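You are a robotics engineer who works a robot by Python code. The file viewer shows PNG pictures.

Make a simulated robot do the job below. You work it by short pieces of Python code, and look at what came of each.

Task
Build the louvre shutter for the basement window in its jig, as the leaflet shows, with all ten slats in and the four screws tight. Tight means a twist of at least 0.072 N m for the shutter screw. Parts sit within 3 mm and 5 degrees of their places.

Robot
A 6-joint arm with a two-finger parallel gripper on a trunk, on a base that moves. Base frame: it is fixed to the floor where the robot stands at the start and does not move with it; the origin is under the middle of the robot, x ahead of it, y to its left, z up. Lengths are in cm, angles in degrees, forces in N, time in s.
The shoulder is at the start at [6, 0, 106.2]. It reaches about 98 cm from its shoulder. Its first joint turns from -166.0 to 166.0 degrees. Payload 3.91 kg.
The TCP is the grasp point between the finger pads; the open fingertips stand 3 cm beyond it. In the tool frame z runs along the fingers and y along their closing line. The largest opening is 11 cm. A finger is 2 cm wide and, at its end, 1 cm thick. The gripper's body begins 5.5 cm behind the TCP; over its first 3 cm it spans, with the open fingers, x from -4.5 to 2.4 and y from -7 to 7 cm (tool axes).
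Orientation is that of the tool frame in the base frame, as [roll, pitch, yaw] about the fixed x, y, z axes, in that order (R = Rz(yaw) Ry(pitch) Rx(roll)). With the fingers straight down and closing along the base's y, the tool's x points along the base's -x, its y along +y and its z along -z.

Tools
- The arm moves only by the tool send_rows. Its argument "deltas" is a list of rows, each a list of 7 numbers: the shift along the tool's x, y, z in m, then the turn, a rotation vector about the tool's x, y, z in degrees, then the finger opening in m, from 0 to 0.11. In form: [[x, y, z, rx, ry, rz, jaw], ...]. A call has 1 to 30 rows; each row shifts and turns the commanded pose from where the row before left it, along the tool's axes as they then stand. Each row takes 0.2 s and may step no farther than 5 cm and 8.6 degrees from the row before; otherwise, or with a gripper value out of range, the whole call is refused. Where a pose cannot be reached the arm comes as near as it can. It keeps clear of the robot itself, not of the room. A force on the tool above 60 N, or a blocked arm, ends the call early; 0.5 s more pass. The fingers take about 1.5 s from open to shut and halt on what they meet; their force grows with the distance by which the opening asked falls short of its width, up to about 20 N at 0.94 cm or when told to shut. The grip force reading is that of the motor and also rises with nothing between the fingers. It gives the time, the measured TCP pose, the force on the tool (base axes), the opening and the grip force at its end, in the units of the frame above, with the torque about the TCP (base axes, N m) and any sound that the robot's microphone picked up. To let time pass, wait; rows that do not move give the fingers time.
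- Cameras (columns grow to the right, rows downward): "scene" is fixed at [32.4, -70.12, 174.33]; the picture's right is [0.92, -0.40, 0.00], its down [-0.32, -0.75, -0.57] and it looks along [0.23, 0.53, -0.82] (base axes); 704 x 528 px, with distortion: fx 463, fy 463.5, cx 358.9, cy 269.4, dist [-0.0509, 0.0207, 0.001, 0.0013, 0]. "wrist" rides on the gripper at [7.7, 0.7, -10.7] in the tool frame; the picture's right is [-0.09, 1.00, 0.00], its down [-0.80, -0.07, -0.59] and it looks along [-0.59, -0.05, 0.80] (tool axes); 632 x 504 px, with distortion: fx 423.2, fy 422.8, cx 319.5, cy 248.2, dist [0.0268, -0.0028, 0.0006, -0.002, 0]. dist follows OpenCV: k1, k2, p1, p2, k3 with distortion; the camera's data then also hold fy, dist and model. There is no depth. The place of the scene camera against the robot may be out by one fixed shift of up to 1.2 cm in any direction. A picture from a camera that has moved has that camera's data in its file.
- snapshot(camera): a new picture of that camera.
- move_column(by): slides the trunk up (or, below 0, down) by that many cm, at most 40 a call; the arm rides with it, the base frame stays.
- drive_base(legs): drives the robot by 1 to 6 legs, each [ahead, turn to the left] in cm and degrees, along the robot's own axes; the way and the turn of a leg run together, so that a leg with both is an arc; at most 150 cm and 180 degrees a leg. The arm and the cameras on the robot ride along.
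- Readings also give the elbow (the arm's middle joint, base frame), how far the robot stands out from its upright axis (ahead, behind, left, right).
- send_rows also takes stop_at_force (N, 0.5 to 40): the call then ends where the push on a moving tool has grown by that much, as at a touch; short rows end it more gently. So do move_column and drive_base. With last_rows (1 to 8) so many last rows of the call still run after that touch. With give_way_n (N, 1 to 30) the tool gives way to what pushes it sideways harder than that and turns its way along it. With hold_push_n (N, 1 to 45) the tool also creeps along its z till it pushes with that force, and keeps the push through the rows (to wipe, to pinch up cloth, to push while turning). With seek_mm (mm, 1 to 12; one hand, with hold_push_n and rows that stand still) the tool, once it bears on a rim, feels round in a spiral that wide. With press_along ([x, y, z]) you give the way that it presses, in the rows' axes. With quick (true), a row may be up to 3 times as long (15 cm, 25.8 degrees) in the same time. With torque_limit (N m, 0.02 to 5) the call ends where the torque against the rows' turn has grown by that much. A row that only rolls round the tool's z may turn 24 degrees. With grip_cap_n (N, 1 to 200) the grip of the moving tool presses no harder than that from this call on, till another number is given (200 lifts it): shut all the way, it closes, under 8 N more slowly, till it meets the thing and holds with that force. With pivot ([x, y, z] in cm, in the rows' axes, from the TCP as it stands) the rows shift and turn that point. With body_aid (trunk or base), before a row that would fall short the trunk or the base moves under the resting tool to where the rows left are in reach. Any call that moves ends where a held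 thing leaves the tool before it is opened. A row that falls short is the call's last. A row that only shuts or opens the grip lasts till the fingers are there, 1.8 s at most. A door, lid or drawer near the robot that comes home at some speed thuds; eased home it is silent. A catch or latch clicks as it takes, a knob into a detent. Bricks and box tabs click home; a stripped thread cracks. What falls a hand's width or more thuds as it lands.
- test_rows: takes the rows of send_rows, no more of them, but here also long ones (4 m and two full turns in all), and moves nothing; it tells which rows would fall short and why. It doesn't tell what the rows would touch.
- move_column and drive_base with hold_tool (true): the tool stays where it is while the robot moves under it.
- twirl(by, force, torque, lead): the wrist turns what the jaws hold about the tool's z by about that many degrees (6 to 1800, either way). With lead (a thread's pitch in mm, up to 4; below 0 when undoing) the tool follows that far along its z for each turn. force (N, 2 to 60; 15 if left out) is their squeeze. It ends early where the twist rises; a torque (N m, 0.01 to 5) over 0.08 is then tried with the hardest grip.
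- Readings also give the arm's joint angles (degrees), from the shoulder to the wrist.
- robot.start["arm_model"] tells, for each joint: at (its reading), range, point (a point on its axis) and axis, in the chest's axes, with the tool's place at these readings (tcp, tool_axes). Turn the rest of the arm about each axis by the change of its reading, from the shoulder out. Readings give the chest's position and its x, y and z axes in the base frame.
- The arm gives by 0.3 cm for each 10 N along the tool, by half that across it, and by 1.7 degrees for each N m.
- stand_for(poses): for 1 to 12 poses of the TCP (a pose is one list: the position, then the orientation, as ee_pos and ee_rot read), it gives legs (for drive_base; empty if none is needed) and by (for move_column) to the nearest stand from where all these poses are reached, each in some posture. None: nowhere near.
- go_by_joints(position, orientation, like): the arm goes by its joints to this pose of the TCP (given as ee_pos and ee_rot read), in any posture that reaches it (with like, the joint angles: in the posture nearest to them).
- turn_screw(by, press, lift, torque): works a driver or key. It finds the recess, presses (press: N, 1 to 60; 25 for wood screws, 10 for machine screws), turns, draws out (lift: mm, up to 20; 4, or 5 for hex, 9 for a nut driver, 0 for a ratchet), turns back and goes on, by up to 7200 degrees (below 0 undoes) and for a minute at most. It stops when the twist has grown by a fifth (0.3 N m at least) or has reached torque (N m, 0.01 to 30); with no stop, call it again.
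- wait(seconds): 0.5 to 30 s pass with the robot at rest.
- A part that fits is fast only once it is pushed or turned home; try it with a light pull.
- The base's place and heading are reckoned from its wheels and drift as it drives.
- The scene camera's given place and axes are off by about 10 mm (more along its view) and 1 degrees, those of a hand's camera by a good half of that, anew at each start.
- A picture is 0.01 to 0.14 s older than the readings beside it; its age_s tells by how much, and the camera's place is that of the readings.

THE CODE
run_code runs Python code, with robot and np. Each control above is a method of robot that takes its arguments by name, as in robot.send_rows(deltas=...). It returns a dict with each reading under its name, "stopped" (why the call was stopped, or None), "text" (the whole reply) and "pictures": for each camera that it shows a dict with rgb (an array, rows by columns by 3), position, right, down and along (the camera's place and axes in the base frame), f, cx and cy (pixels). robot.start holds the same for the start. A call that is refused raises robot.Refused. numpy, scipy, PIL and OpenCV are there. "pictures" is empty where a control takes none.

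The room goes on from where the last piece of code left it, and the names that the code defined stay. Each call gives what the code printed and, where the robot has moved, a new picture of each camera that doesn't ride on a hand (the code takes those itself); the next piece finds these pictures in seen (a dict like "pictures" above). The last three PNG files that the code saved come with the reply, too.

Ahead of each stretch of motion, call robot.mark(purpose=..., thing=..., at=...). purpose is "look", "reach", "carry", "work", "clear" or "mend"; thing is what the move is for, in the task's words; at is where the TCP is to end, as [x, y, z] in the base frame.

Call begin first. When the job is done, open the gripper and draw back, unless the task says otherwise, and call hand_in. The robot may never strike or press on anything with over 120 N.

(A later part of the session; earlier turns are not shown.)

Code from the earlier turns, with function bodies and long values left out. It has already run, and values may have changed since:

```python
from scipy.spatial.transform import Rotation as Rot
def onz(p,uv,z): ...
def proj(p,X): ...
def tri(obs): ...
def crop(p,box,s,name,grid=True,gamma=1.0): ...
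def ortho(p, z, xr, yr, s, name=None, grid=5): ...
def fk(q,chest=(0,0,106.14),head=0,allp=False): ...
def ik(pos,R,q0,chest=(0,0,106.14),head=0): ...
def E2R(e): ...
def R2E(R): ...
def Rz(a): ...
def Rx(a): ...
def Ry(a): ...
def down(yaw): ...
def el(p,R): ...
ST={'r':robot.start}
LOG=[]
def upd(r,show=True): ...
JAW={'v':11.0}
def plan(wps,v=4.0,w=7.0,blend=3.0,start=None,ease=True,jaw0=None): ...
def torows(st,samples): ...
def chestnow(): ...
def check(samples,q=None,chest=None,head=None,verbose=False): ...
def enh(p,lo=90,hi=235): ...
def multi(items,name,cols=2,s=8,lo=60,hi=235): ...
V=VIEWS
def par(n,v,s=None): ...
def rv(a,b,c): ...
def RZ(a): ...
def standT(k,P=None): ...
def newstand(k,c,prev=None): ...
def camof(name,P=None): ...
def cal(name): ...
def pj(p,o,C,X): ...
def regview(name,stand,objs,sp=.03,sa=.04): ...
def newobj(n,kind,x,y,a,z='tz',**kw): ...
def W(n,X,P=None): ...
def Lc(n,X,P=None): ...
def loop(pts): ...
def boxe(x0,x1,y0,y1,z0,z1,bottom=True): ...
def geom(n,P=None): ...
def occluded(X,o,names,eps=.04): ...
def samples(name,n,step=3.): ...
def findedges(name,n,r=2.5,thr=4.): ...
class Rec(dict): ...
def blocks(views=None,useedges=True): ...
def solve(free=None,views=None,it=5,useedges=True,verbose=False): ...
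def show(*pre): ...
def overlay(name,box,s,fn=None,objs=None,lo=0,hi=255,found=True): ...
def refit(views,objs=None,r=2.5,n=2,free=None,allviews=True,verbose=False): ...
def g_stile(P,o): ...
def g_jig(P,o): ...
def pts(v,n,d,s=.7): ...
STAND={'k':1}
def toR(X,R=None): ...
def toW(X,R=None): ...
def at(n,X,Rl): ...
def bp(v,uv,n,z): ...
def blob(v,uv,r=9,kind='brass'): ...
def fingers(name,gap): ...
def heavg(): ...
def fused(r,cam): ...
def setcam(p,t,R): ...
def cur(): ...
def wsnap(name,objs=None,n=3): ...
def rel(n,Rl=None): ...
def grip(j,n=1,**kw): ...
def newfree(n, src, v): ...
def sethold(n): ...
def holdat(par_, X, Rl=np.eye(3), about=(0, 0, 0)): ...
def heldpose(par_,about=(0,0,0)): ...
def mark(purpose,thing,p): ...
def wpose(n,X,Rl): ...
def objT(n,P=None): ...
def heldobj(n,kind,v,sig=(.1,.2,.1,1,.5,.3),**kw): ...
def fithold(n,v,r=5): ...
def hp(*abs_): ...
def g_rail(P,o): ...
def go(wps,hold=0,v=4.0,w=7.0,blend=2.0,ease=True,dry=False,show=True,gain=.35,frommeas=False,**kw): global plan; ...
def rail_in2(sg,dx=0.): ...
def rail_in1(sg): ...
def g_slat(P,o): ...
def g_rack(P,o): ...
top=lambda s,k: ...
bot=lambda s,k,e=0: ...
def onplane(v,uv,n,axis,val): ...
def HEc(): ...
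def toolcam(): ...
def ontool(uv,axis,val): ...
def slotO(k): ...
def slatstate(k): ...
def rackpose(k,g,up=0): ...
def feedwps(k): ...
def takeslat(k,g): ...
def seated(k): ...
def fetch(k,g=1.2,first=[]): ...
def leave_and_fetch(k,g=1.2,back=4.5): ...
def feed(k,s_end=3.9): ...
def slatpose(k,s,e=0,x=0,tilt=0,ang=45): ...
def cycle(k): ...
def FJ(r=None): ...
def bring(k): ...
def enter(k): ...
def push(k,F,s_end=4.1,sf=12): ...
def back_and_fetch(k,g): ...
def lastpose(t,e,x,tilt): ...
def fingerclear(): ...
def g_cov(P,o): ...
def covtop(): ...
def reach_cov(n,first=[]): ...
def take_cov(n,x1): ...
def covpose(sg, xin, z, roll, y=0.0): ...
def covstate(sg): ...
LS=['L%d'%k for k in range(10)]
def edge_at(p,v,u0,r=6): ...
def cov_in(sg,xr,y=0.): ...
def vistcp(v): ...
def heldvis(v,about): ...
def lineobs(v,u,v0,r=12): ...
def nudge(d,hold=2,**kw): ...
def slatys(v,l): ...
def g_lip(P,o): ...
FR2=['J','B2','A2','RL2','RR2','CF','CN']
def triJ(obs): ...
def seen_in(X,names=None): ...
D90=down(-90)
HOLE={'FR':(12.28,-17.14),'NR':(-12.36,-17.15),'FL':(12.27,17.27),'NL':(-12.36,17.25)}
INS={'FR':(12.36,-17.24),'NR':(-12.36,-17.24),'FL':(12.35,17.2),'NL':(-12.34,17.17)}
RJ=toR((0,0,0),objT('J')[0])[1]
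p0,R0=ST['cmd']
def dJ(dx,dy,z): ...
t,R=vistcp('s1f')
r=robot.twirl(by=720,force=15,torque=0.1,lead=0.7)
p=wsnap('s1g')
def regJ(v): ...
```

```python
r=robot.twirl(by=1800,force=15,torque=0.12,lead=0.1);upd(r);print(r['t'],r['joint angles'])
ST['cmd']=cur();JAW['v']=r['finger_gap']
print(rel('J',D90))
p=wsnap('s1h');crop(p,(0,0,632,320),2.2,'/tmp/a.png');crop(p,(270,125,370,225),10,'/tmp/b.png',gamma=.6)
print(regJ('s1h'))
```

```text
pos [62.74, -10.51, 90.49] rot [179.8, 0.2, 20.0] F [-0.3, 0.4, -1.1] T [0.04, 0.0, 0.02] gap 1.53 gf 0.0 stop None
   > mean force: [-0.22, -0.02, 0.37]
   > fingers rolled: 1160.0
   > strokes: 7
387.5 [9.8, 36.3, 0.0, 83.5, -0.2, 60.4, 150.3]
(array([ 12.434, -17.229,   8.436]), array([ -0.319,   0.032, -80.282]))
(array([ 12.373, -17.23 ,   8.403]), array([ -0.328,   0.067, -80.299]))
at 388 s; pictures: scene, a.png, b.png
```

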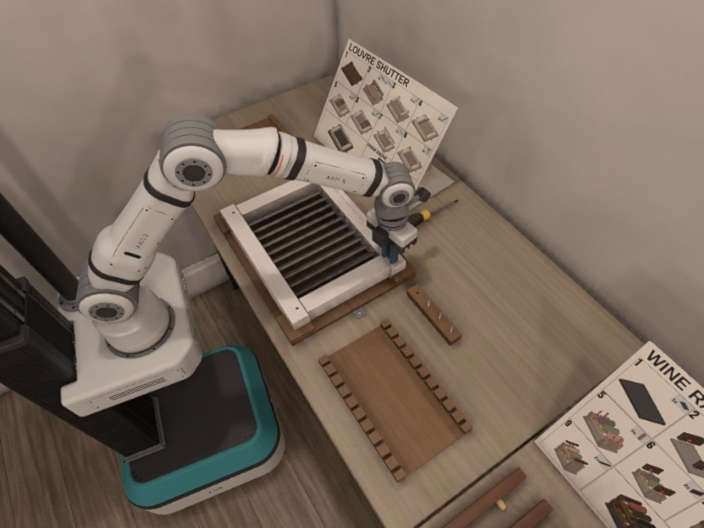

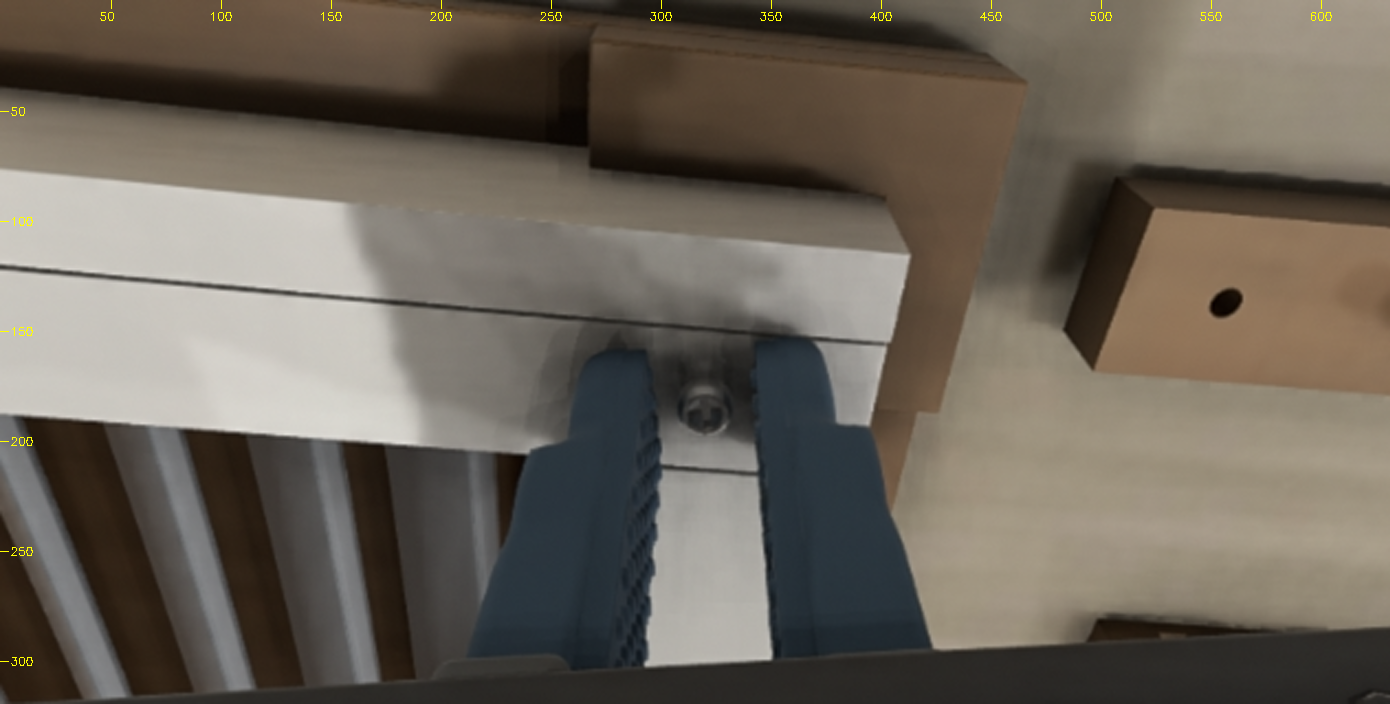

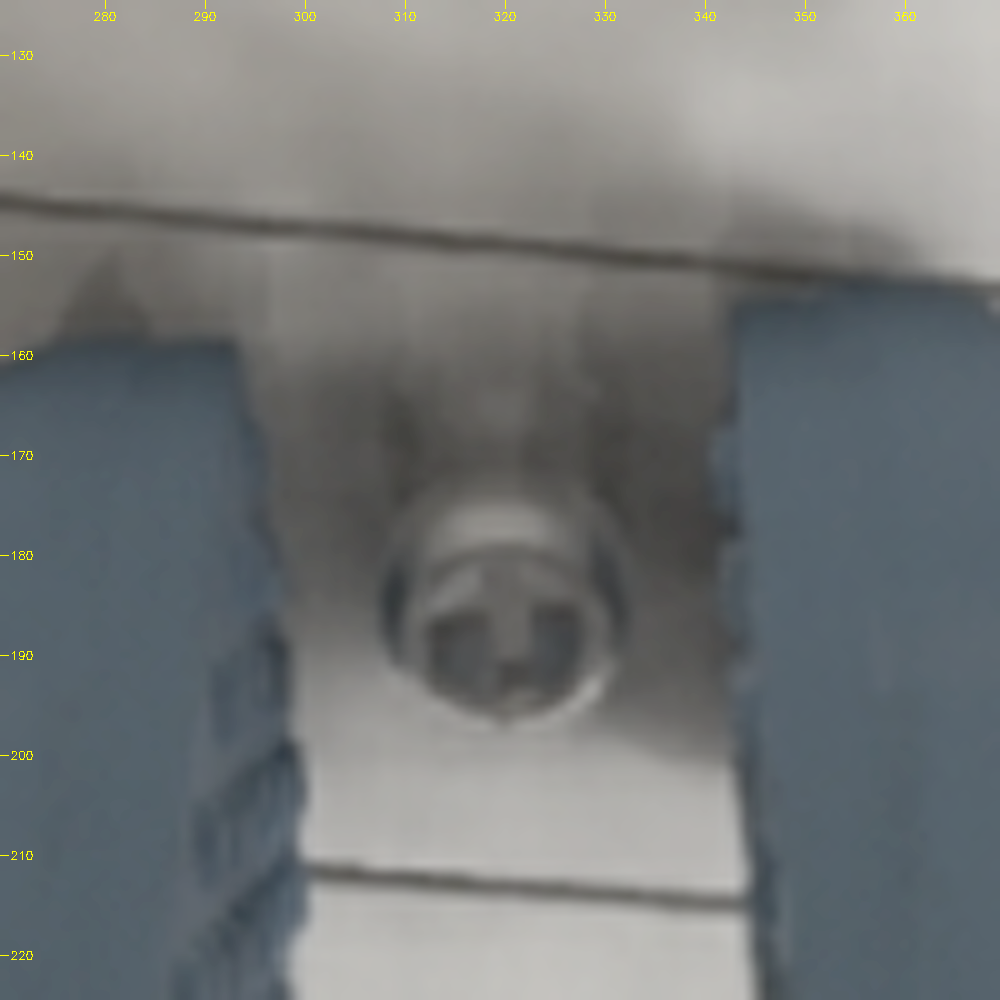

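```python
print(r['text']);print({k:v for k,v in r.items() if k not in('text','pictures')})
for z in (5.95,5.85,5.75,5.65): print('h',onplane('s1h',[(320.0,187.8)],'J',2,z))
overlay('s1h',(100,0,450,260),4,'/tmp/a.png',objs=FR2)
```

```text
t: 387.5
ee_pos: [62.74, -10.51, 90.49]
ee_rot: [179.8, 0.2, 20.0]
contact_force: [-0.3, 0.4, -1.1]
mean force: [-0.22, -0.02, 0.37]
wrist_torque: [0.04, 0.0, 0.02]
finger_gap: 1.53
finger_force: 0.0
joint angles: [9.8, 36.3, 0.0, 83.5, -0.2, 60.4, 150.3]
elbow: [29.26, -4.7, 126.1]
trunk travel left (down, up): [-38.5, 22.5]
robot x, y, heading: [-3.06, -0.0, 0.1]
stands out: [75.9, 26.0, 26.3, 26.3]
chest position: [-3.22, -0.07, 95.96]
chest axes: [[1.0, -0.0004, -0.0002], [0.0004, 1.0, 0.0], [0.0002, 0.0, 1.0]]
fingers rolled: 1160.0
strokes: 7
{'stopped': None, 't': 387.5, 'ee_pos': [62.74, -10.51, 90.49], 'ee_rot': [179.8, 0.2, 20.0], 'contact_force': [-0.3, 0.4, -1.1], 'mean force': [-0.22, -0.02, 0.37], 'wrist_torque': [0.04, 0.0, 0.02], 'finger_gap': 1.53, 'finger_force': 0.0, 'joint angles': [9.8, 36.3, 0.0, 83.5, -0.2, 60.4, 150.3], 'elbow': [29.26, -4.7, 126.1], 'trunk travel left (down, up)': [-38.5, 22.5], 'robot x, y, heading': [-3.06, -0.0, 0.1], 'stands out': [75.9, 26.0, 26.3, 26.3], 'chest position': [-3.22, -0.07, 95.96], 'chest axes': [[1.0, -0.0004, -0.0002], [0.0004, 1.0, 0.0], [0.0002, 0.0, 1.0]], 'fingers rolled': 1160.0, 'strokes': 7}
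h [[ 12.418 -17.205   5.95 ]]
h [[ 12.364 -17.209   5.85 ]]
h [[ 12.309 -17.214   5.75 ]]
h [[ 12.255 -17.219   5.65 ]]
at 388 s; pictures: a.png
```

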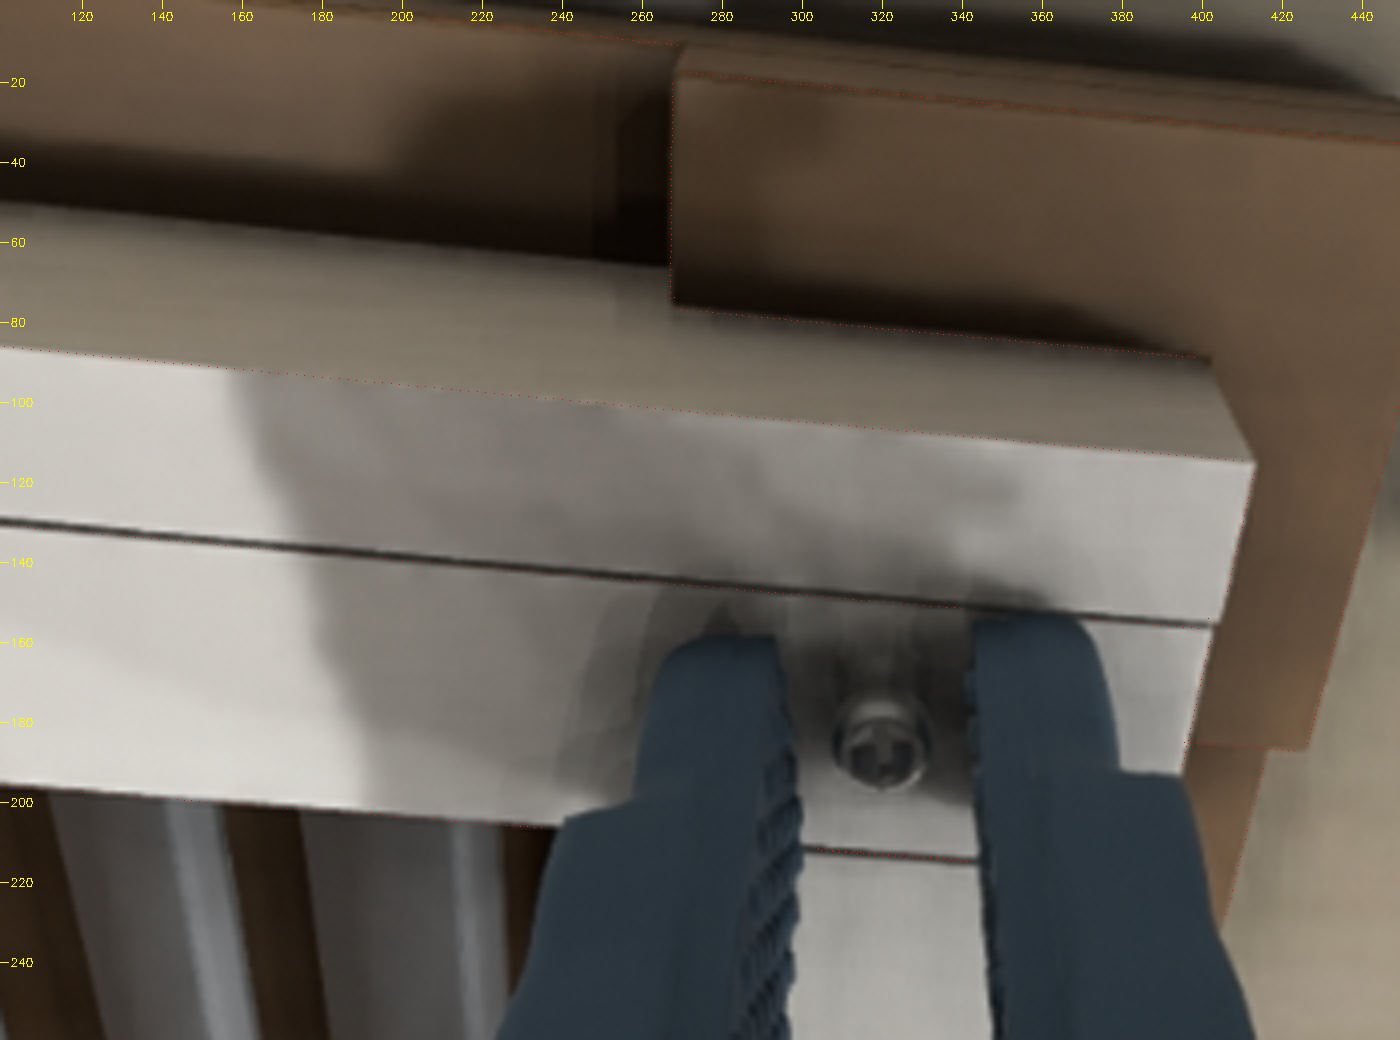

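```python
r=robot.send_rows(deltas=[[0,0,-.0006,0,0,0,JAW['v']/100]])
r=robot.twirl(by=720,force=15,torque=0.12,lead=0.01);upd(r);print(r['t'],r['joint angles'])
ST['cmd']=cur();JAW['v']=r['finger_gap']
print(rel('J',D90))
p=wsnap('s1i');crop(p,(0,0,632,320),2.2,'/tmp/a.png');crop(p,(270,125,370,225),10,'/tmp/b.png',gamma=.6)
print(regJ('s1i'))
```

```text
pos [62.53, -10.51, 90.48] rot [-179.5, 0.4, 20.0] F [-0.1, -0.5, -0.1] T [0.02, 0.04, 0.0] gap 1.58 gf 0.0 stop None
   > mean force: [-0.18, 0.41, 0.22]
   > fingers rolled: 720.0
   > strokes: 5
435.4 [10.0, 36.3, 0.0, 83.4, 0.3, 61.0, 149.8]
(array([ 12.215, -17.243,   8.494]), array([  0.008,   0.737, -80.248]))
(array([ 12.266, -17.259,   8.468]), array([ -0.049,   0.776, -80.353]))
at 435 s; pictures: scene, a.png, b.png
```

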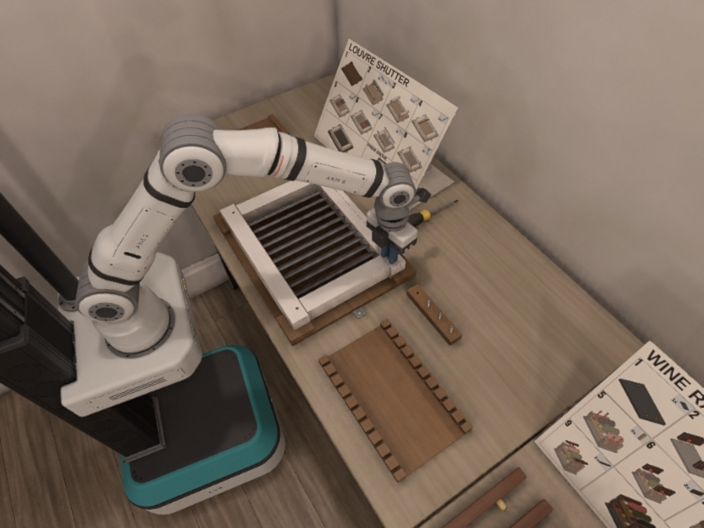

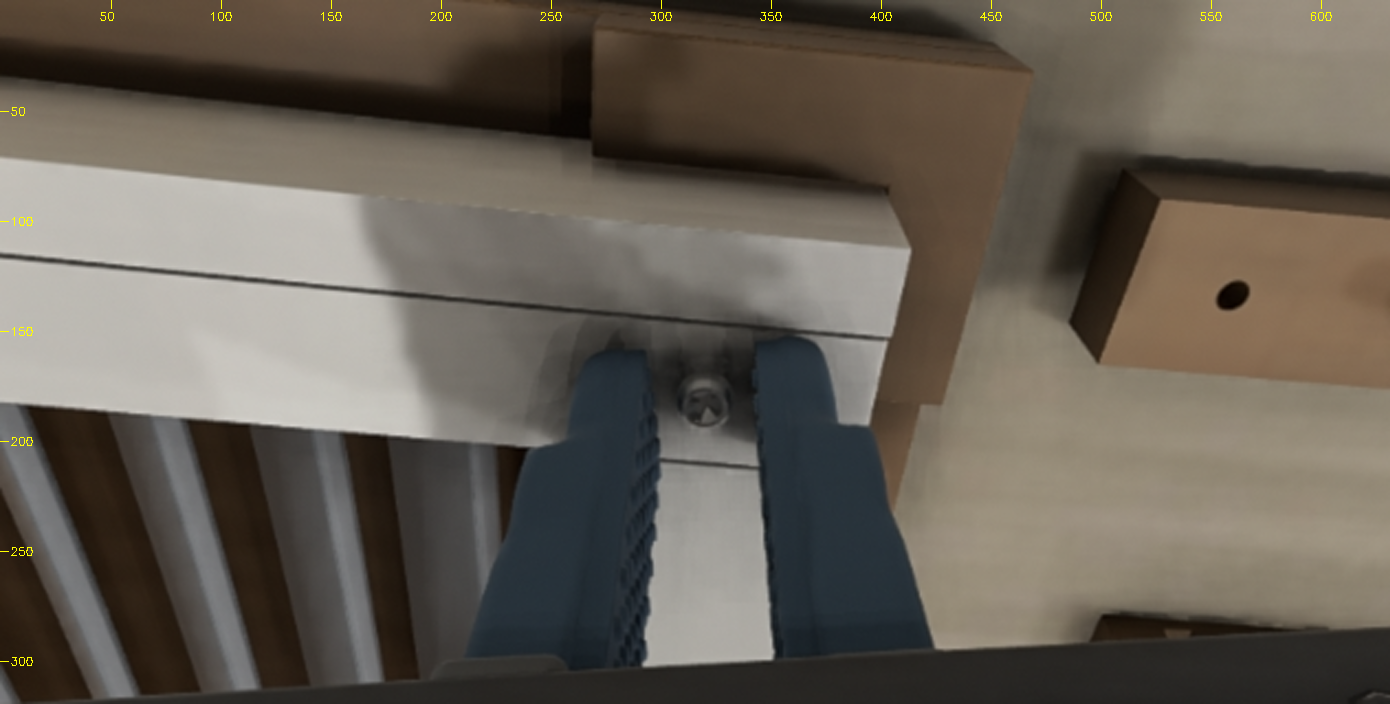

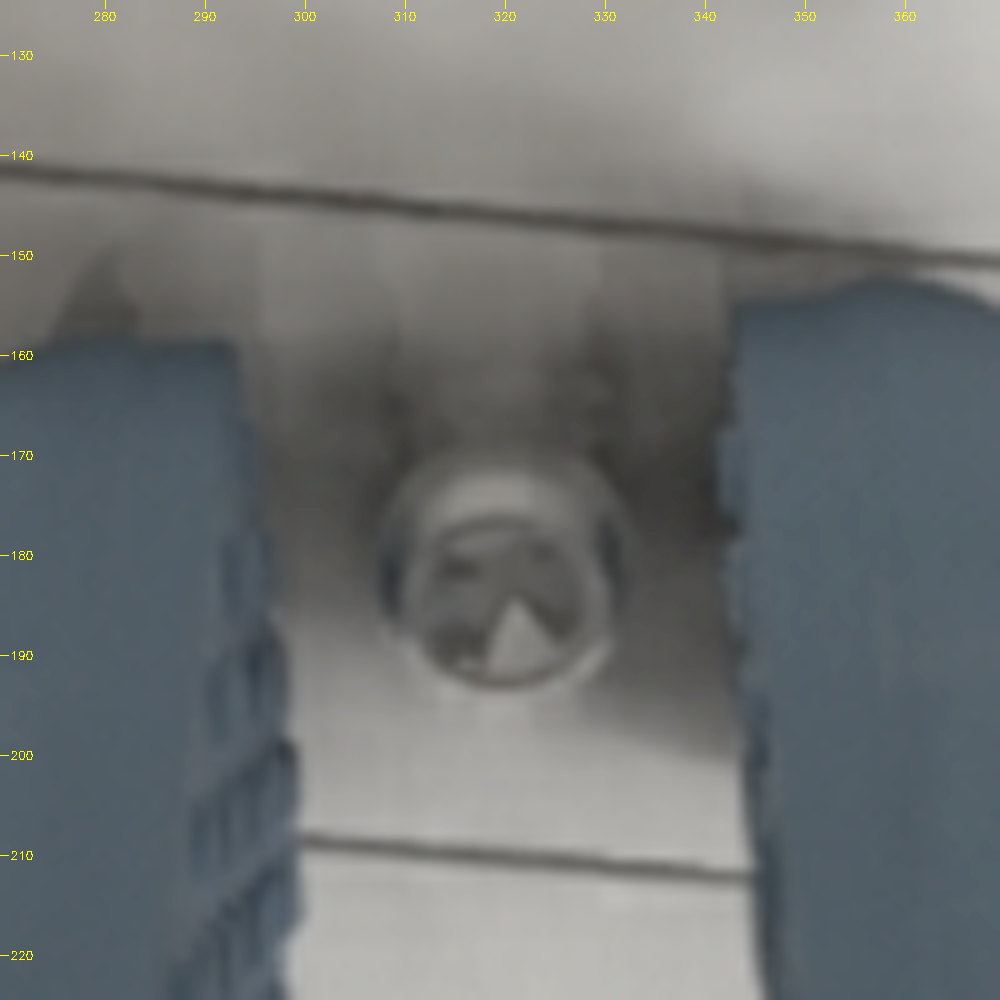

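```python
for z in (5.85,5.75,5.65): print('i',onplane('s1i',[(319.8,184.8)],'J',2,z))
p2,R2=at('J',(12.33,-17.22,8.44),D90)
r=go([(p2,R2,1.45)],w=8,hold=3,gain=0)
print(rel('J',D90))
p=wsnap('s1j');print(regJ('s1j'))
r=grip(0)
p=wsnap('s1k')
multi([(V['s1j'],(295,160,345,210)),(V['s1k'],(295,160,345,210))],'/tmp/a.png',cols=2,s=14,lo=0,hi=255)
```

```text
i [[ 12.324 -17.195   5.85 ]]
i [[ 12.269 -17.199   5.75 ]]
i [[ 12.215 -17.202   5.65 ]]
t 438.7 pos [ 62.512 -10.527  90.469] err [-0.074 -0.026  0.037] [-0.189  0.078 -0.114] F [0.8, 0.5, -0.4] T [-0.01, -0.02, -0.01] gap 1.58 0.1  mean force: [-0.01, -0.12, 0.07]
(array([ 12.253, -17.233,   8.477]), array([-0.173,  0.11 , -0.114]))
(array([ 12.316, -17.285,   8.426]), array([-0.187,  0.193, -0.168]))
pos [62.56, -10.54, 90.43] rot [-179.9, 0.2, 100.1] F [0.1, -0.5, 1.0] T [-0.02, -0.01, 0.01] gap 0.8 gf 20.4 stop None
   > mean force: [-0.14, -0.2, 0.56]
   > joints allow a turn about the tool's z of: [100.0, -240.0]
at 439 s; pictures: scene, a.png
```

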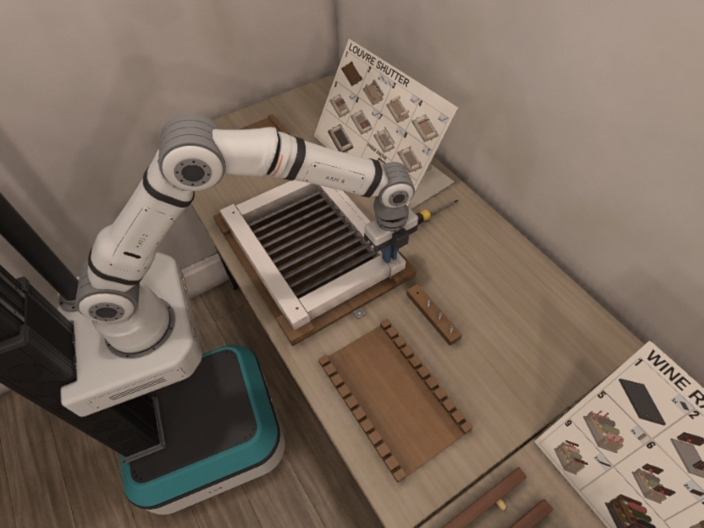

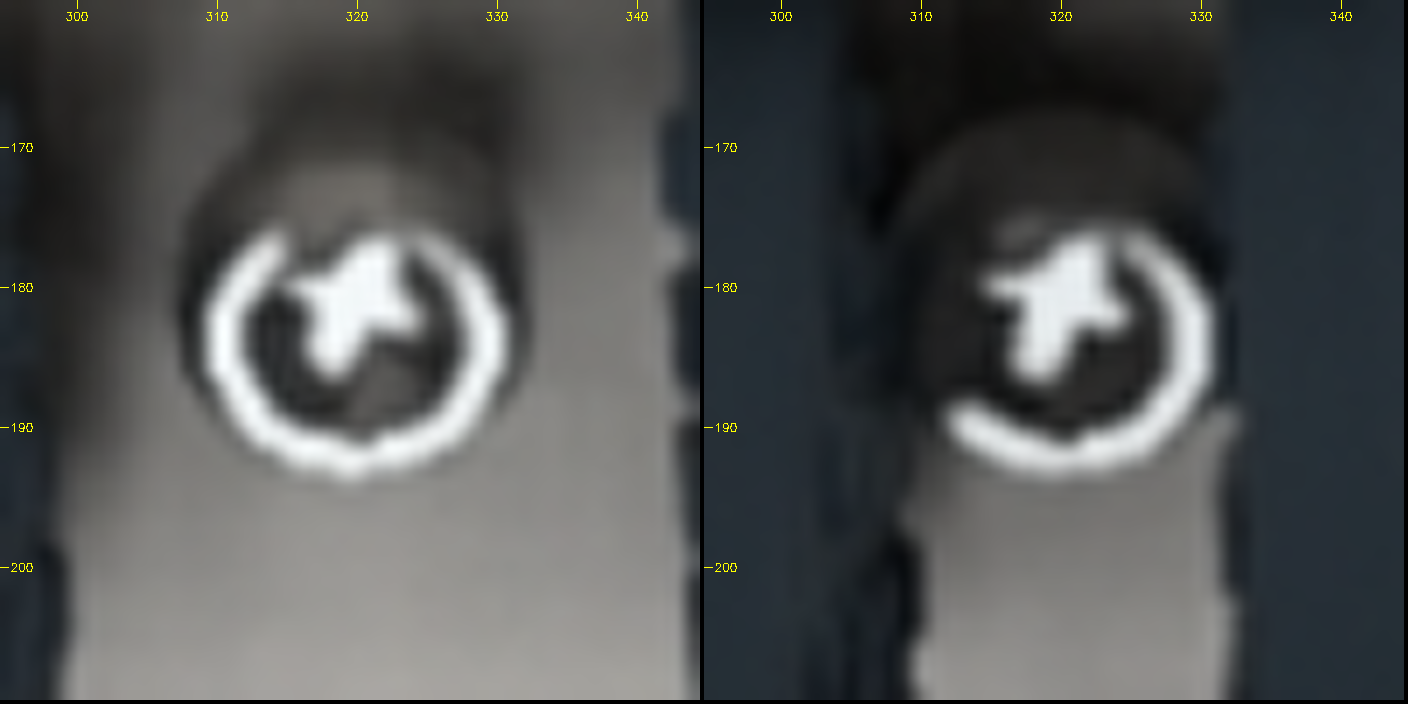

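```python
print(triJ([('s1i',(319.8,184.8)),('s1j',(320.0,184.0))]))
r=robot.send_rows(deltas=[[0,0,0,0,0,4,0]]*10,torque_limit=0.1);upd(r);ST['cmd']=cur()
print(rel('J',D90))
p=wsnap('s1l')
multi([(V['s1k'],(295,160,345,210)),(V['s1l'],(295,160,345,210))],'/tmp/a.png',cols=2,s=14,lo=0,hi=255)
```

```text
(array([ 12.28, -17.2 ,   5.77]), array([0., 0.]))
pos [62.57, -10.5, 90.5] rot [179.9, 0.2, 60.4] F [0.8, 2.7, 1.4] T [0.07, 0.0, 0.04] gap 0.78 gf 19.7 stop None
   > joints allow a turn about the tool's z of: [60.0, -280.0]
(array([ 12.29 , -17.216,   8.495]), array([ -0.225,  -0.041, -39.902]))
at 444 s; pictures: scene, a.png
```

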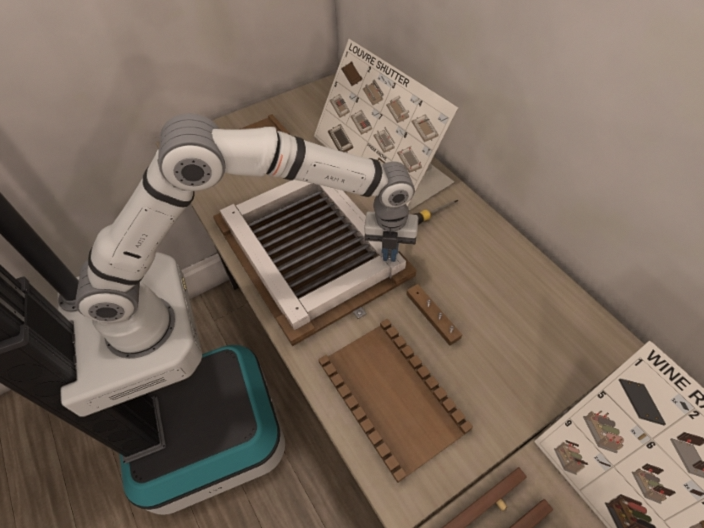

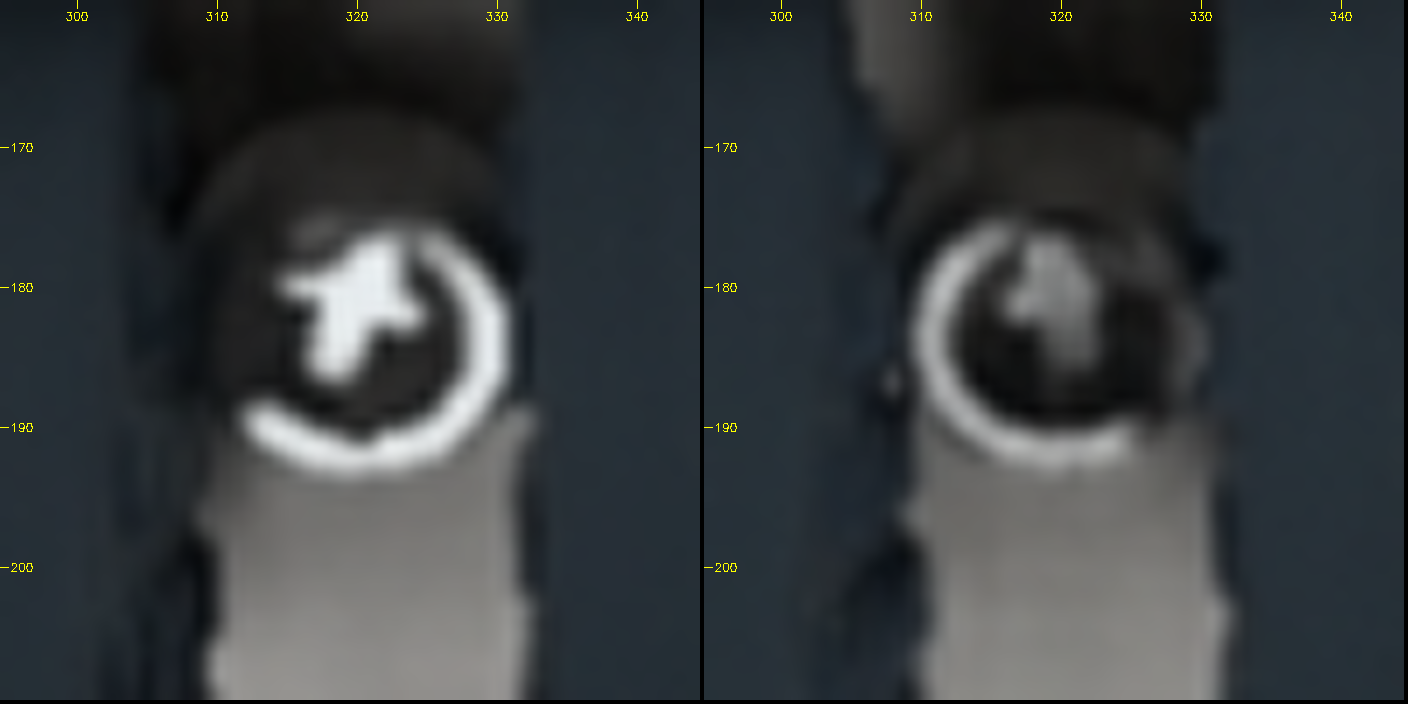

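```python
T=[]
for i in range(14):
    r=robot.wait(seconds=.5);T.append(r['wrist_torque'])
upd(r);T=np.array(T);print(T[:,2],T.mean(0),T.std(0))
B=np.array([l['wrist_torque'] for l in LOG if l.get('finger_force',0)<1 and 'wrist_torque' in l]);print(len(B),np.median(B,0),B.mean(0),B.std(0))
```

```text
pos [62.57, -10.5, 90.5] rot [179.9, 0.0, 60.3] F [0.1, 2.6, 0.8] T [0.06, -0.03, 0.0] gap 0.78 gf 19.7 stop None
   > mean force: [0.49, 2.62, 0.88]
[ 0.01  0.01 -0.01  0.04  0.03  0.02  0.03  0.03  0.05  0.02  0.    0.05  0.03  0.  ] [ 0.077 -0.037  0.022] [0.016 0.022 0.018]
55 [0. 0. 0.] [0.001 0.003 0.003] [0.028 0.019 0.021]
at 451 s; pictures: scene
```

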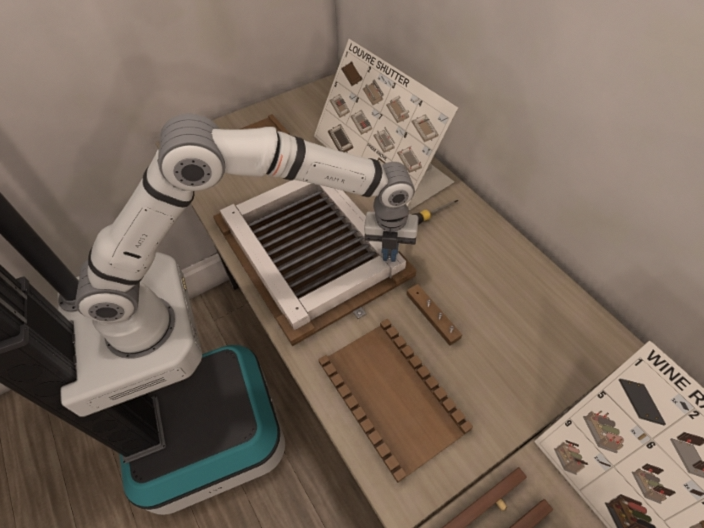

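```python
SC=[(13.50,-26.89),(13.50,-30.89),(13.52,-34.89),(13.52,-38.89)]
mark('clear','screw 1',at('J',(12.3,-17.2,10.5),D90)[0])
r=grip(1.6);ST['cmd']=cur()
x0=rel('J');Rn=toW(*cur())[1];Rl=objT('J')[0].T@Rn
mark('reach','screw 2',at('J',(*SC[1],6.33),D90)[0])
w=[at('J',(x0[0],x0[1],10.4),Rl)+(1.8,1.5),at('J',(13.3,-28.5,10.4),D90)+(1.8,3.5),at('J',(*SC[1],8.3),D90)+(1.8,2),at('J',(*SC[1],6.33),D90)+(1.8,1.0)]
r=go(w,hold=3,gain=0)
print(rel('J',D90))
p=wsnap('s2a');crop(p,(0,0,632,320),2.2,'/tmp/a.png');crop(p,(270,120,370,220),10,'/tmp/b.png')
```

```text
pos [62.57, -10.51, 90.46] rot [180.0, 0.0, 60.3] F [0.0, 0.6, -0.1] T [0.0, -0.03, -0.02] gap 1.55 gf 0.1 stop None
   > mean force: [0.05, 0.97, 0.62]
   > joints allow a turn about the tool's z of: [60.0, -280.0]
t 455.1 pos [ 66.32  -23.82   88.265] err [ 0.152 -0.075 -0.058] [-0.144  0.028 -0.23 ] F [0.1, -0.5, -0.1] T [0.0, 0.01, -0.02] gap 1.76 0.0  mean force: [0.28, -0.15, 0.0]
(array([ 13.636, -30.991,   6.272]), array([-0.137,  0.054, -0.23 ]))
at 455 s; pictures: scene, a.png, b.png
```

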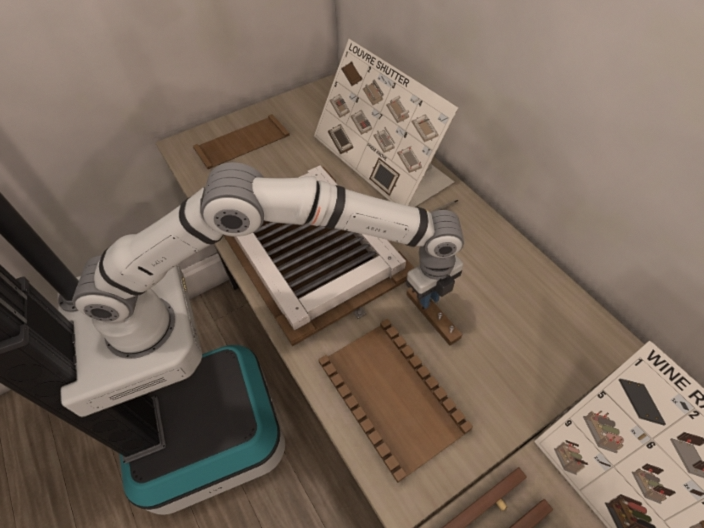

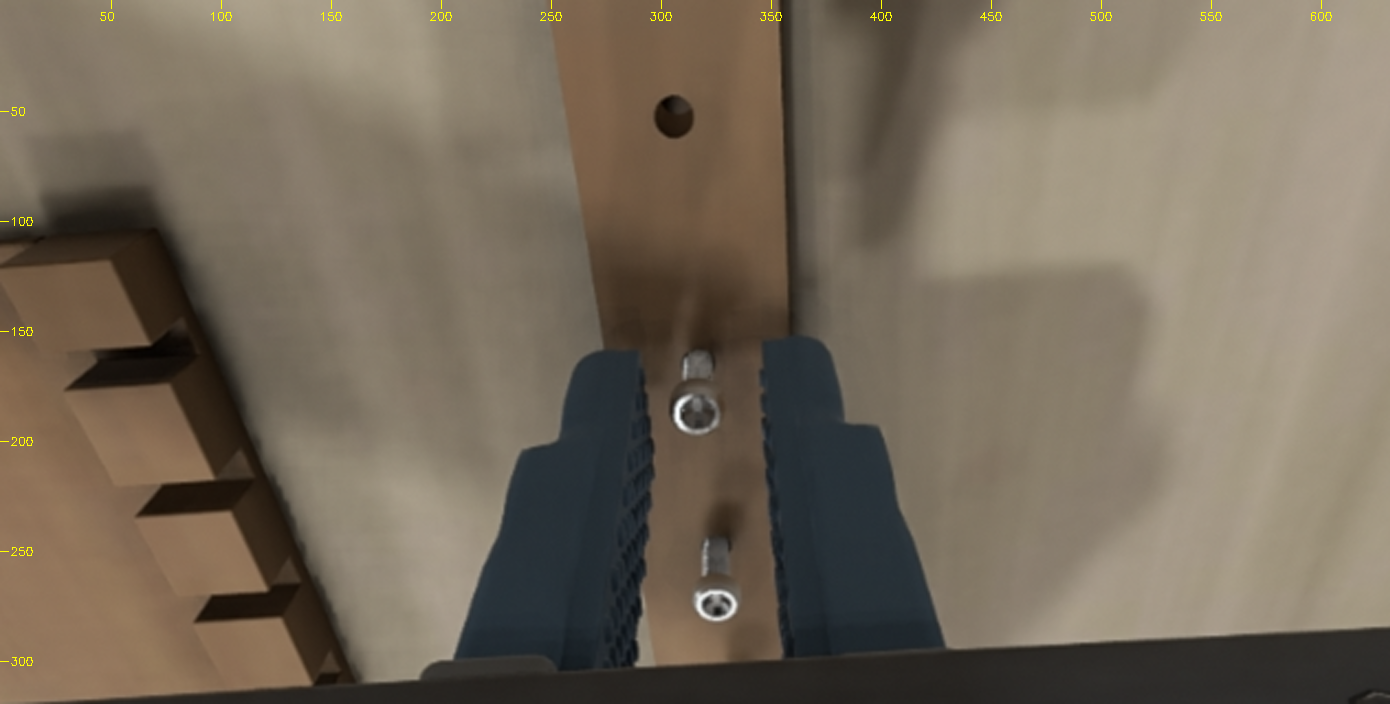

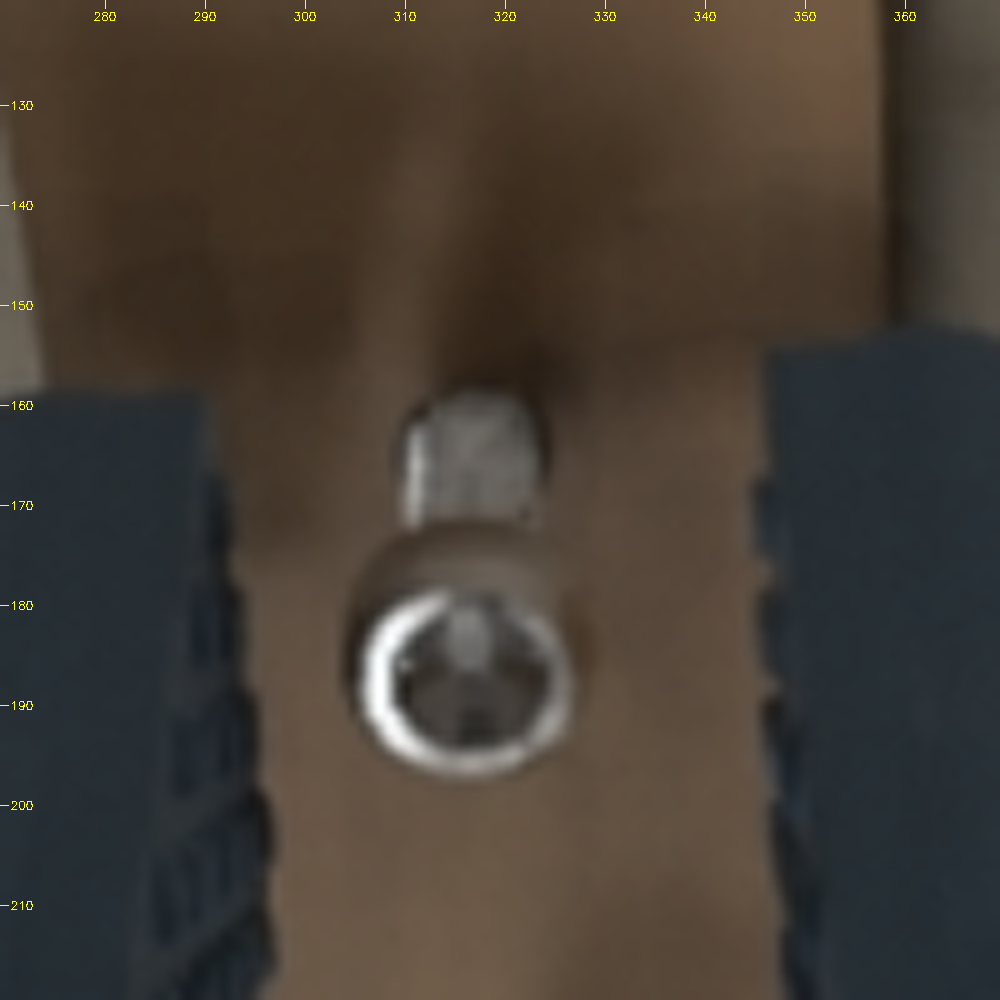

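```python
p0,R0=ST['cmd']
r=go([(p0+RJ@np.array([-.11,0,0.02]),R0,1.4,.15)],ease=False,hold=0,gain=0)
r=grip(0);x0=rel('J');print(x0);ST['cmd']=cur()
assert .7<r['finger_gap']<.95
def carry(x0,h,via,name):
    w=[at('J',(x0[0],x0[1],9.2),D90)+(0,1.3)]+[at('J',v,D90)+(0,3.8) for v in via]+[at('J',(*h,12.1),D90)+(0,1.2)]
    mark('carry',name,at('J',(*h,8.85),D90)[0])
    return go(w,hold=3,gain=0)
r=carry(x0,HOLE['NR'],[(10.5,-29,12.9),(-11.3,-17.8,12.9)],'screw 2')
print(rel('J',D90))
p=wsnap('s2d');crop(p,(0,0,632,320),2.2,'/tmp/a.png');crop(p,(270,105,370,205),10,'/tmp/b.png');print(regJ('s2d'))
```

```text
t 456.0 pos [ 66.174 -23.83   88.446] err [ 0.114 -0.065  0.104] [-0.148  0.043 -0.232] F [0.4, -0.6, 0.0] T [0.02, -0.01, 0.03] gap 1.37 0.0 
pos [66.19, -23.81, 88.49] rot [-179.9, 0.1, 100.0] F [0.5, 0.3, 0.9] T [-0.01, -0.01, 0.0] gap 0.81 gf 20.1 stop None
   > mean force: [0.09, -0.05, -0.11]
   > joints allow a turn about the tool's z of: [110.0, -230.0]
[ 13.514 -30.98    6.448]
t 460.1 pos [ 38.127 -14.796  94.113] err [-0.15   0.026  0.02 ] [-0.175  0.015  0.282] F [-0.2, 0.0, -0.8] T [-0.03, 0.0, 0.01] gap 0.81 19.6  mean force: [-0.04, -0.03, 0.1]
(array([-12.503, -17.098,  12.12 ]), array([-0.169,  0.046,  0.282]))
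(array([-12.459, -17.111,  12.177]), array([-0.191,  0.014,  0.254]))
at 460 s; pictures: scene, a.png, b.png
```

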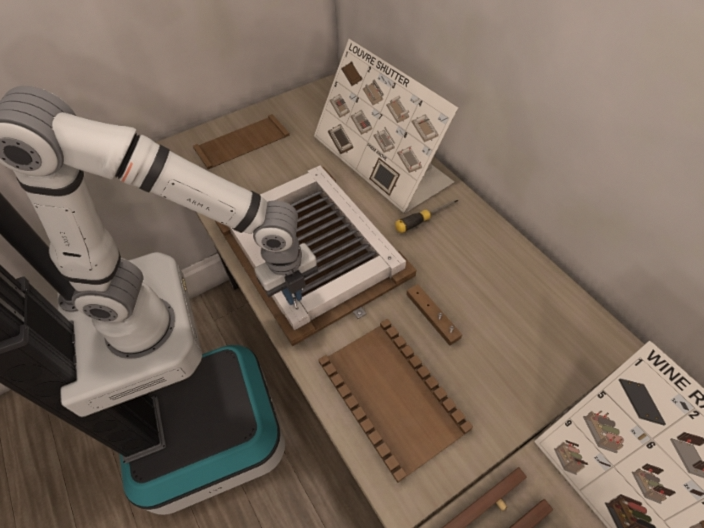

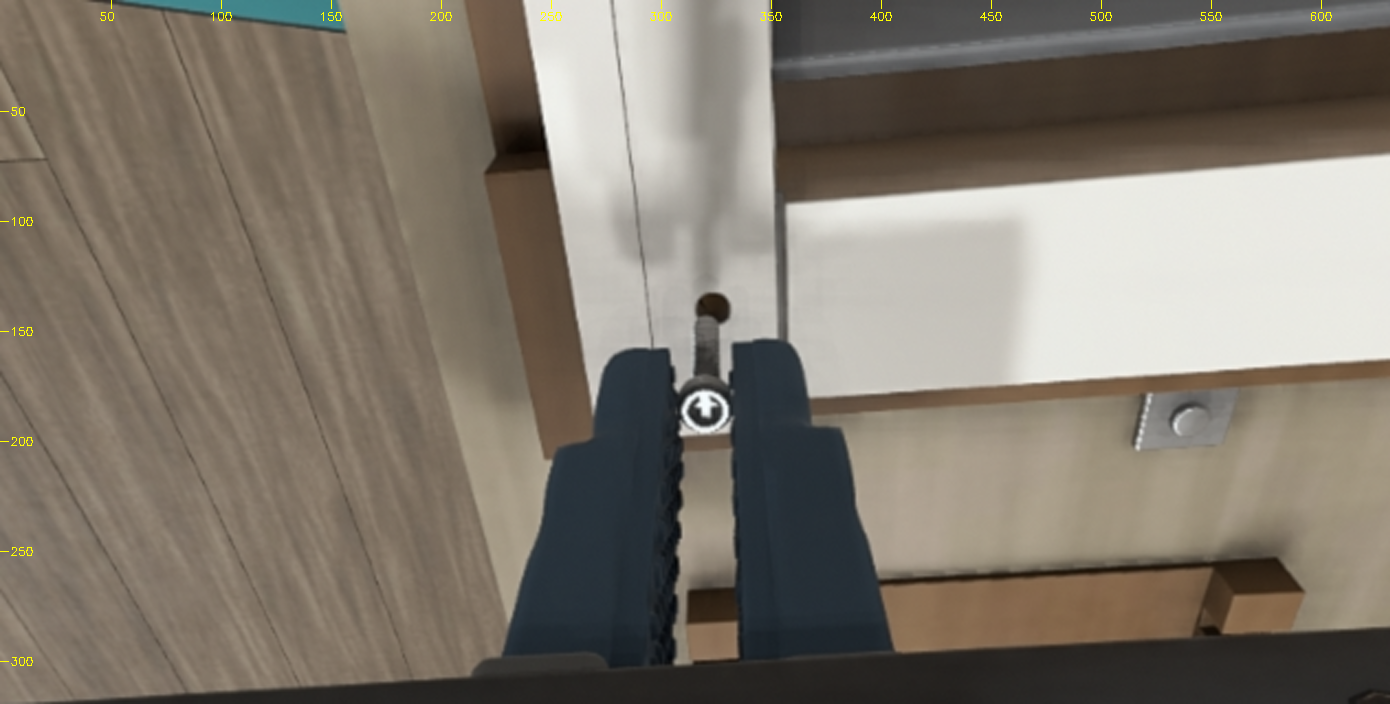

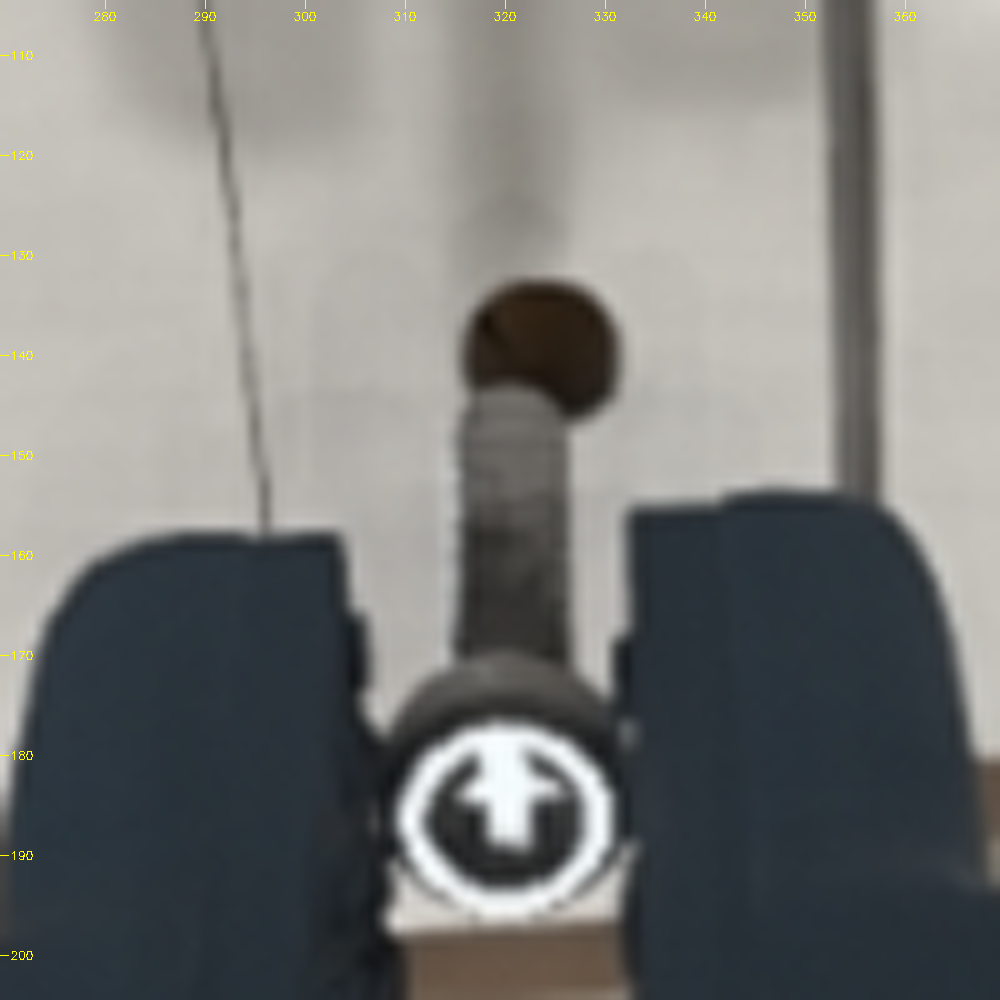

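```python
def tipJ(v,uv,z=6.0):
    t,R=vistcp(v);x=ontool([uv],2,z)[0];return x.round(3),Lc('J',t+R@x).round(3)
print('head',ontool([(320.1,186.6)],2,2.58))
print('tip',tipJ('s2d',(320.9,147.6)))
print('hole',onplane('s2d',[(323.6,139.6)],'J',2,5.37))
print('edges',onplane('s2d',[(353.0,130),(357.3,130),(293.3,130)],'J',2,5.37))
print('far edges',onplane('s1g',[(276.3,140),(278.2,140),(352.3,120)],'J',2,5.37))
overlay('s2d',(200,0,550,220),4,'/tmp/a.png',objs=FR2)
crop(V['s2d'],(305,122,345,162),24,'/tmp/b.png',gamma=.4)
```

```text
head [[ 0.039 -0.023  2.58 ]]
tip (array([ 0.015, -0.005,  6.   ]), array([-12.466, -17.116,   6.177]))
hole [[-12.351 -17.11    5.37 ]]
edges [[-11.078 -16.779   5.37 ]
 [-10.896 -16.792   5.37 ]
 [-13.601 -16.591   5.37 ]]
far edges [[ 10.976 -15.585   5.37 ]
 [ 11.04  -15.59    5.37 ]
 [ 13.575 -15.095   5.37 ]]
at 460 s; pictures: a.png, b.png
```

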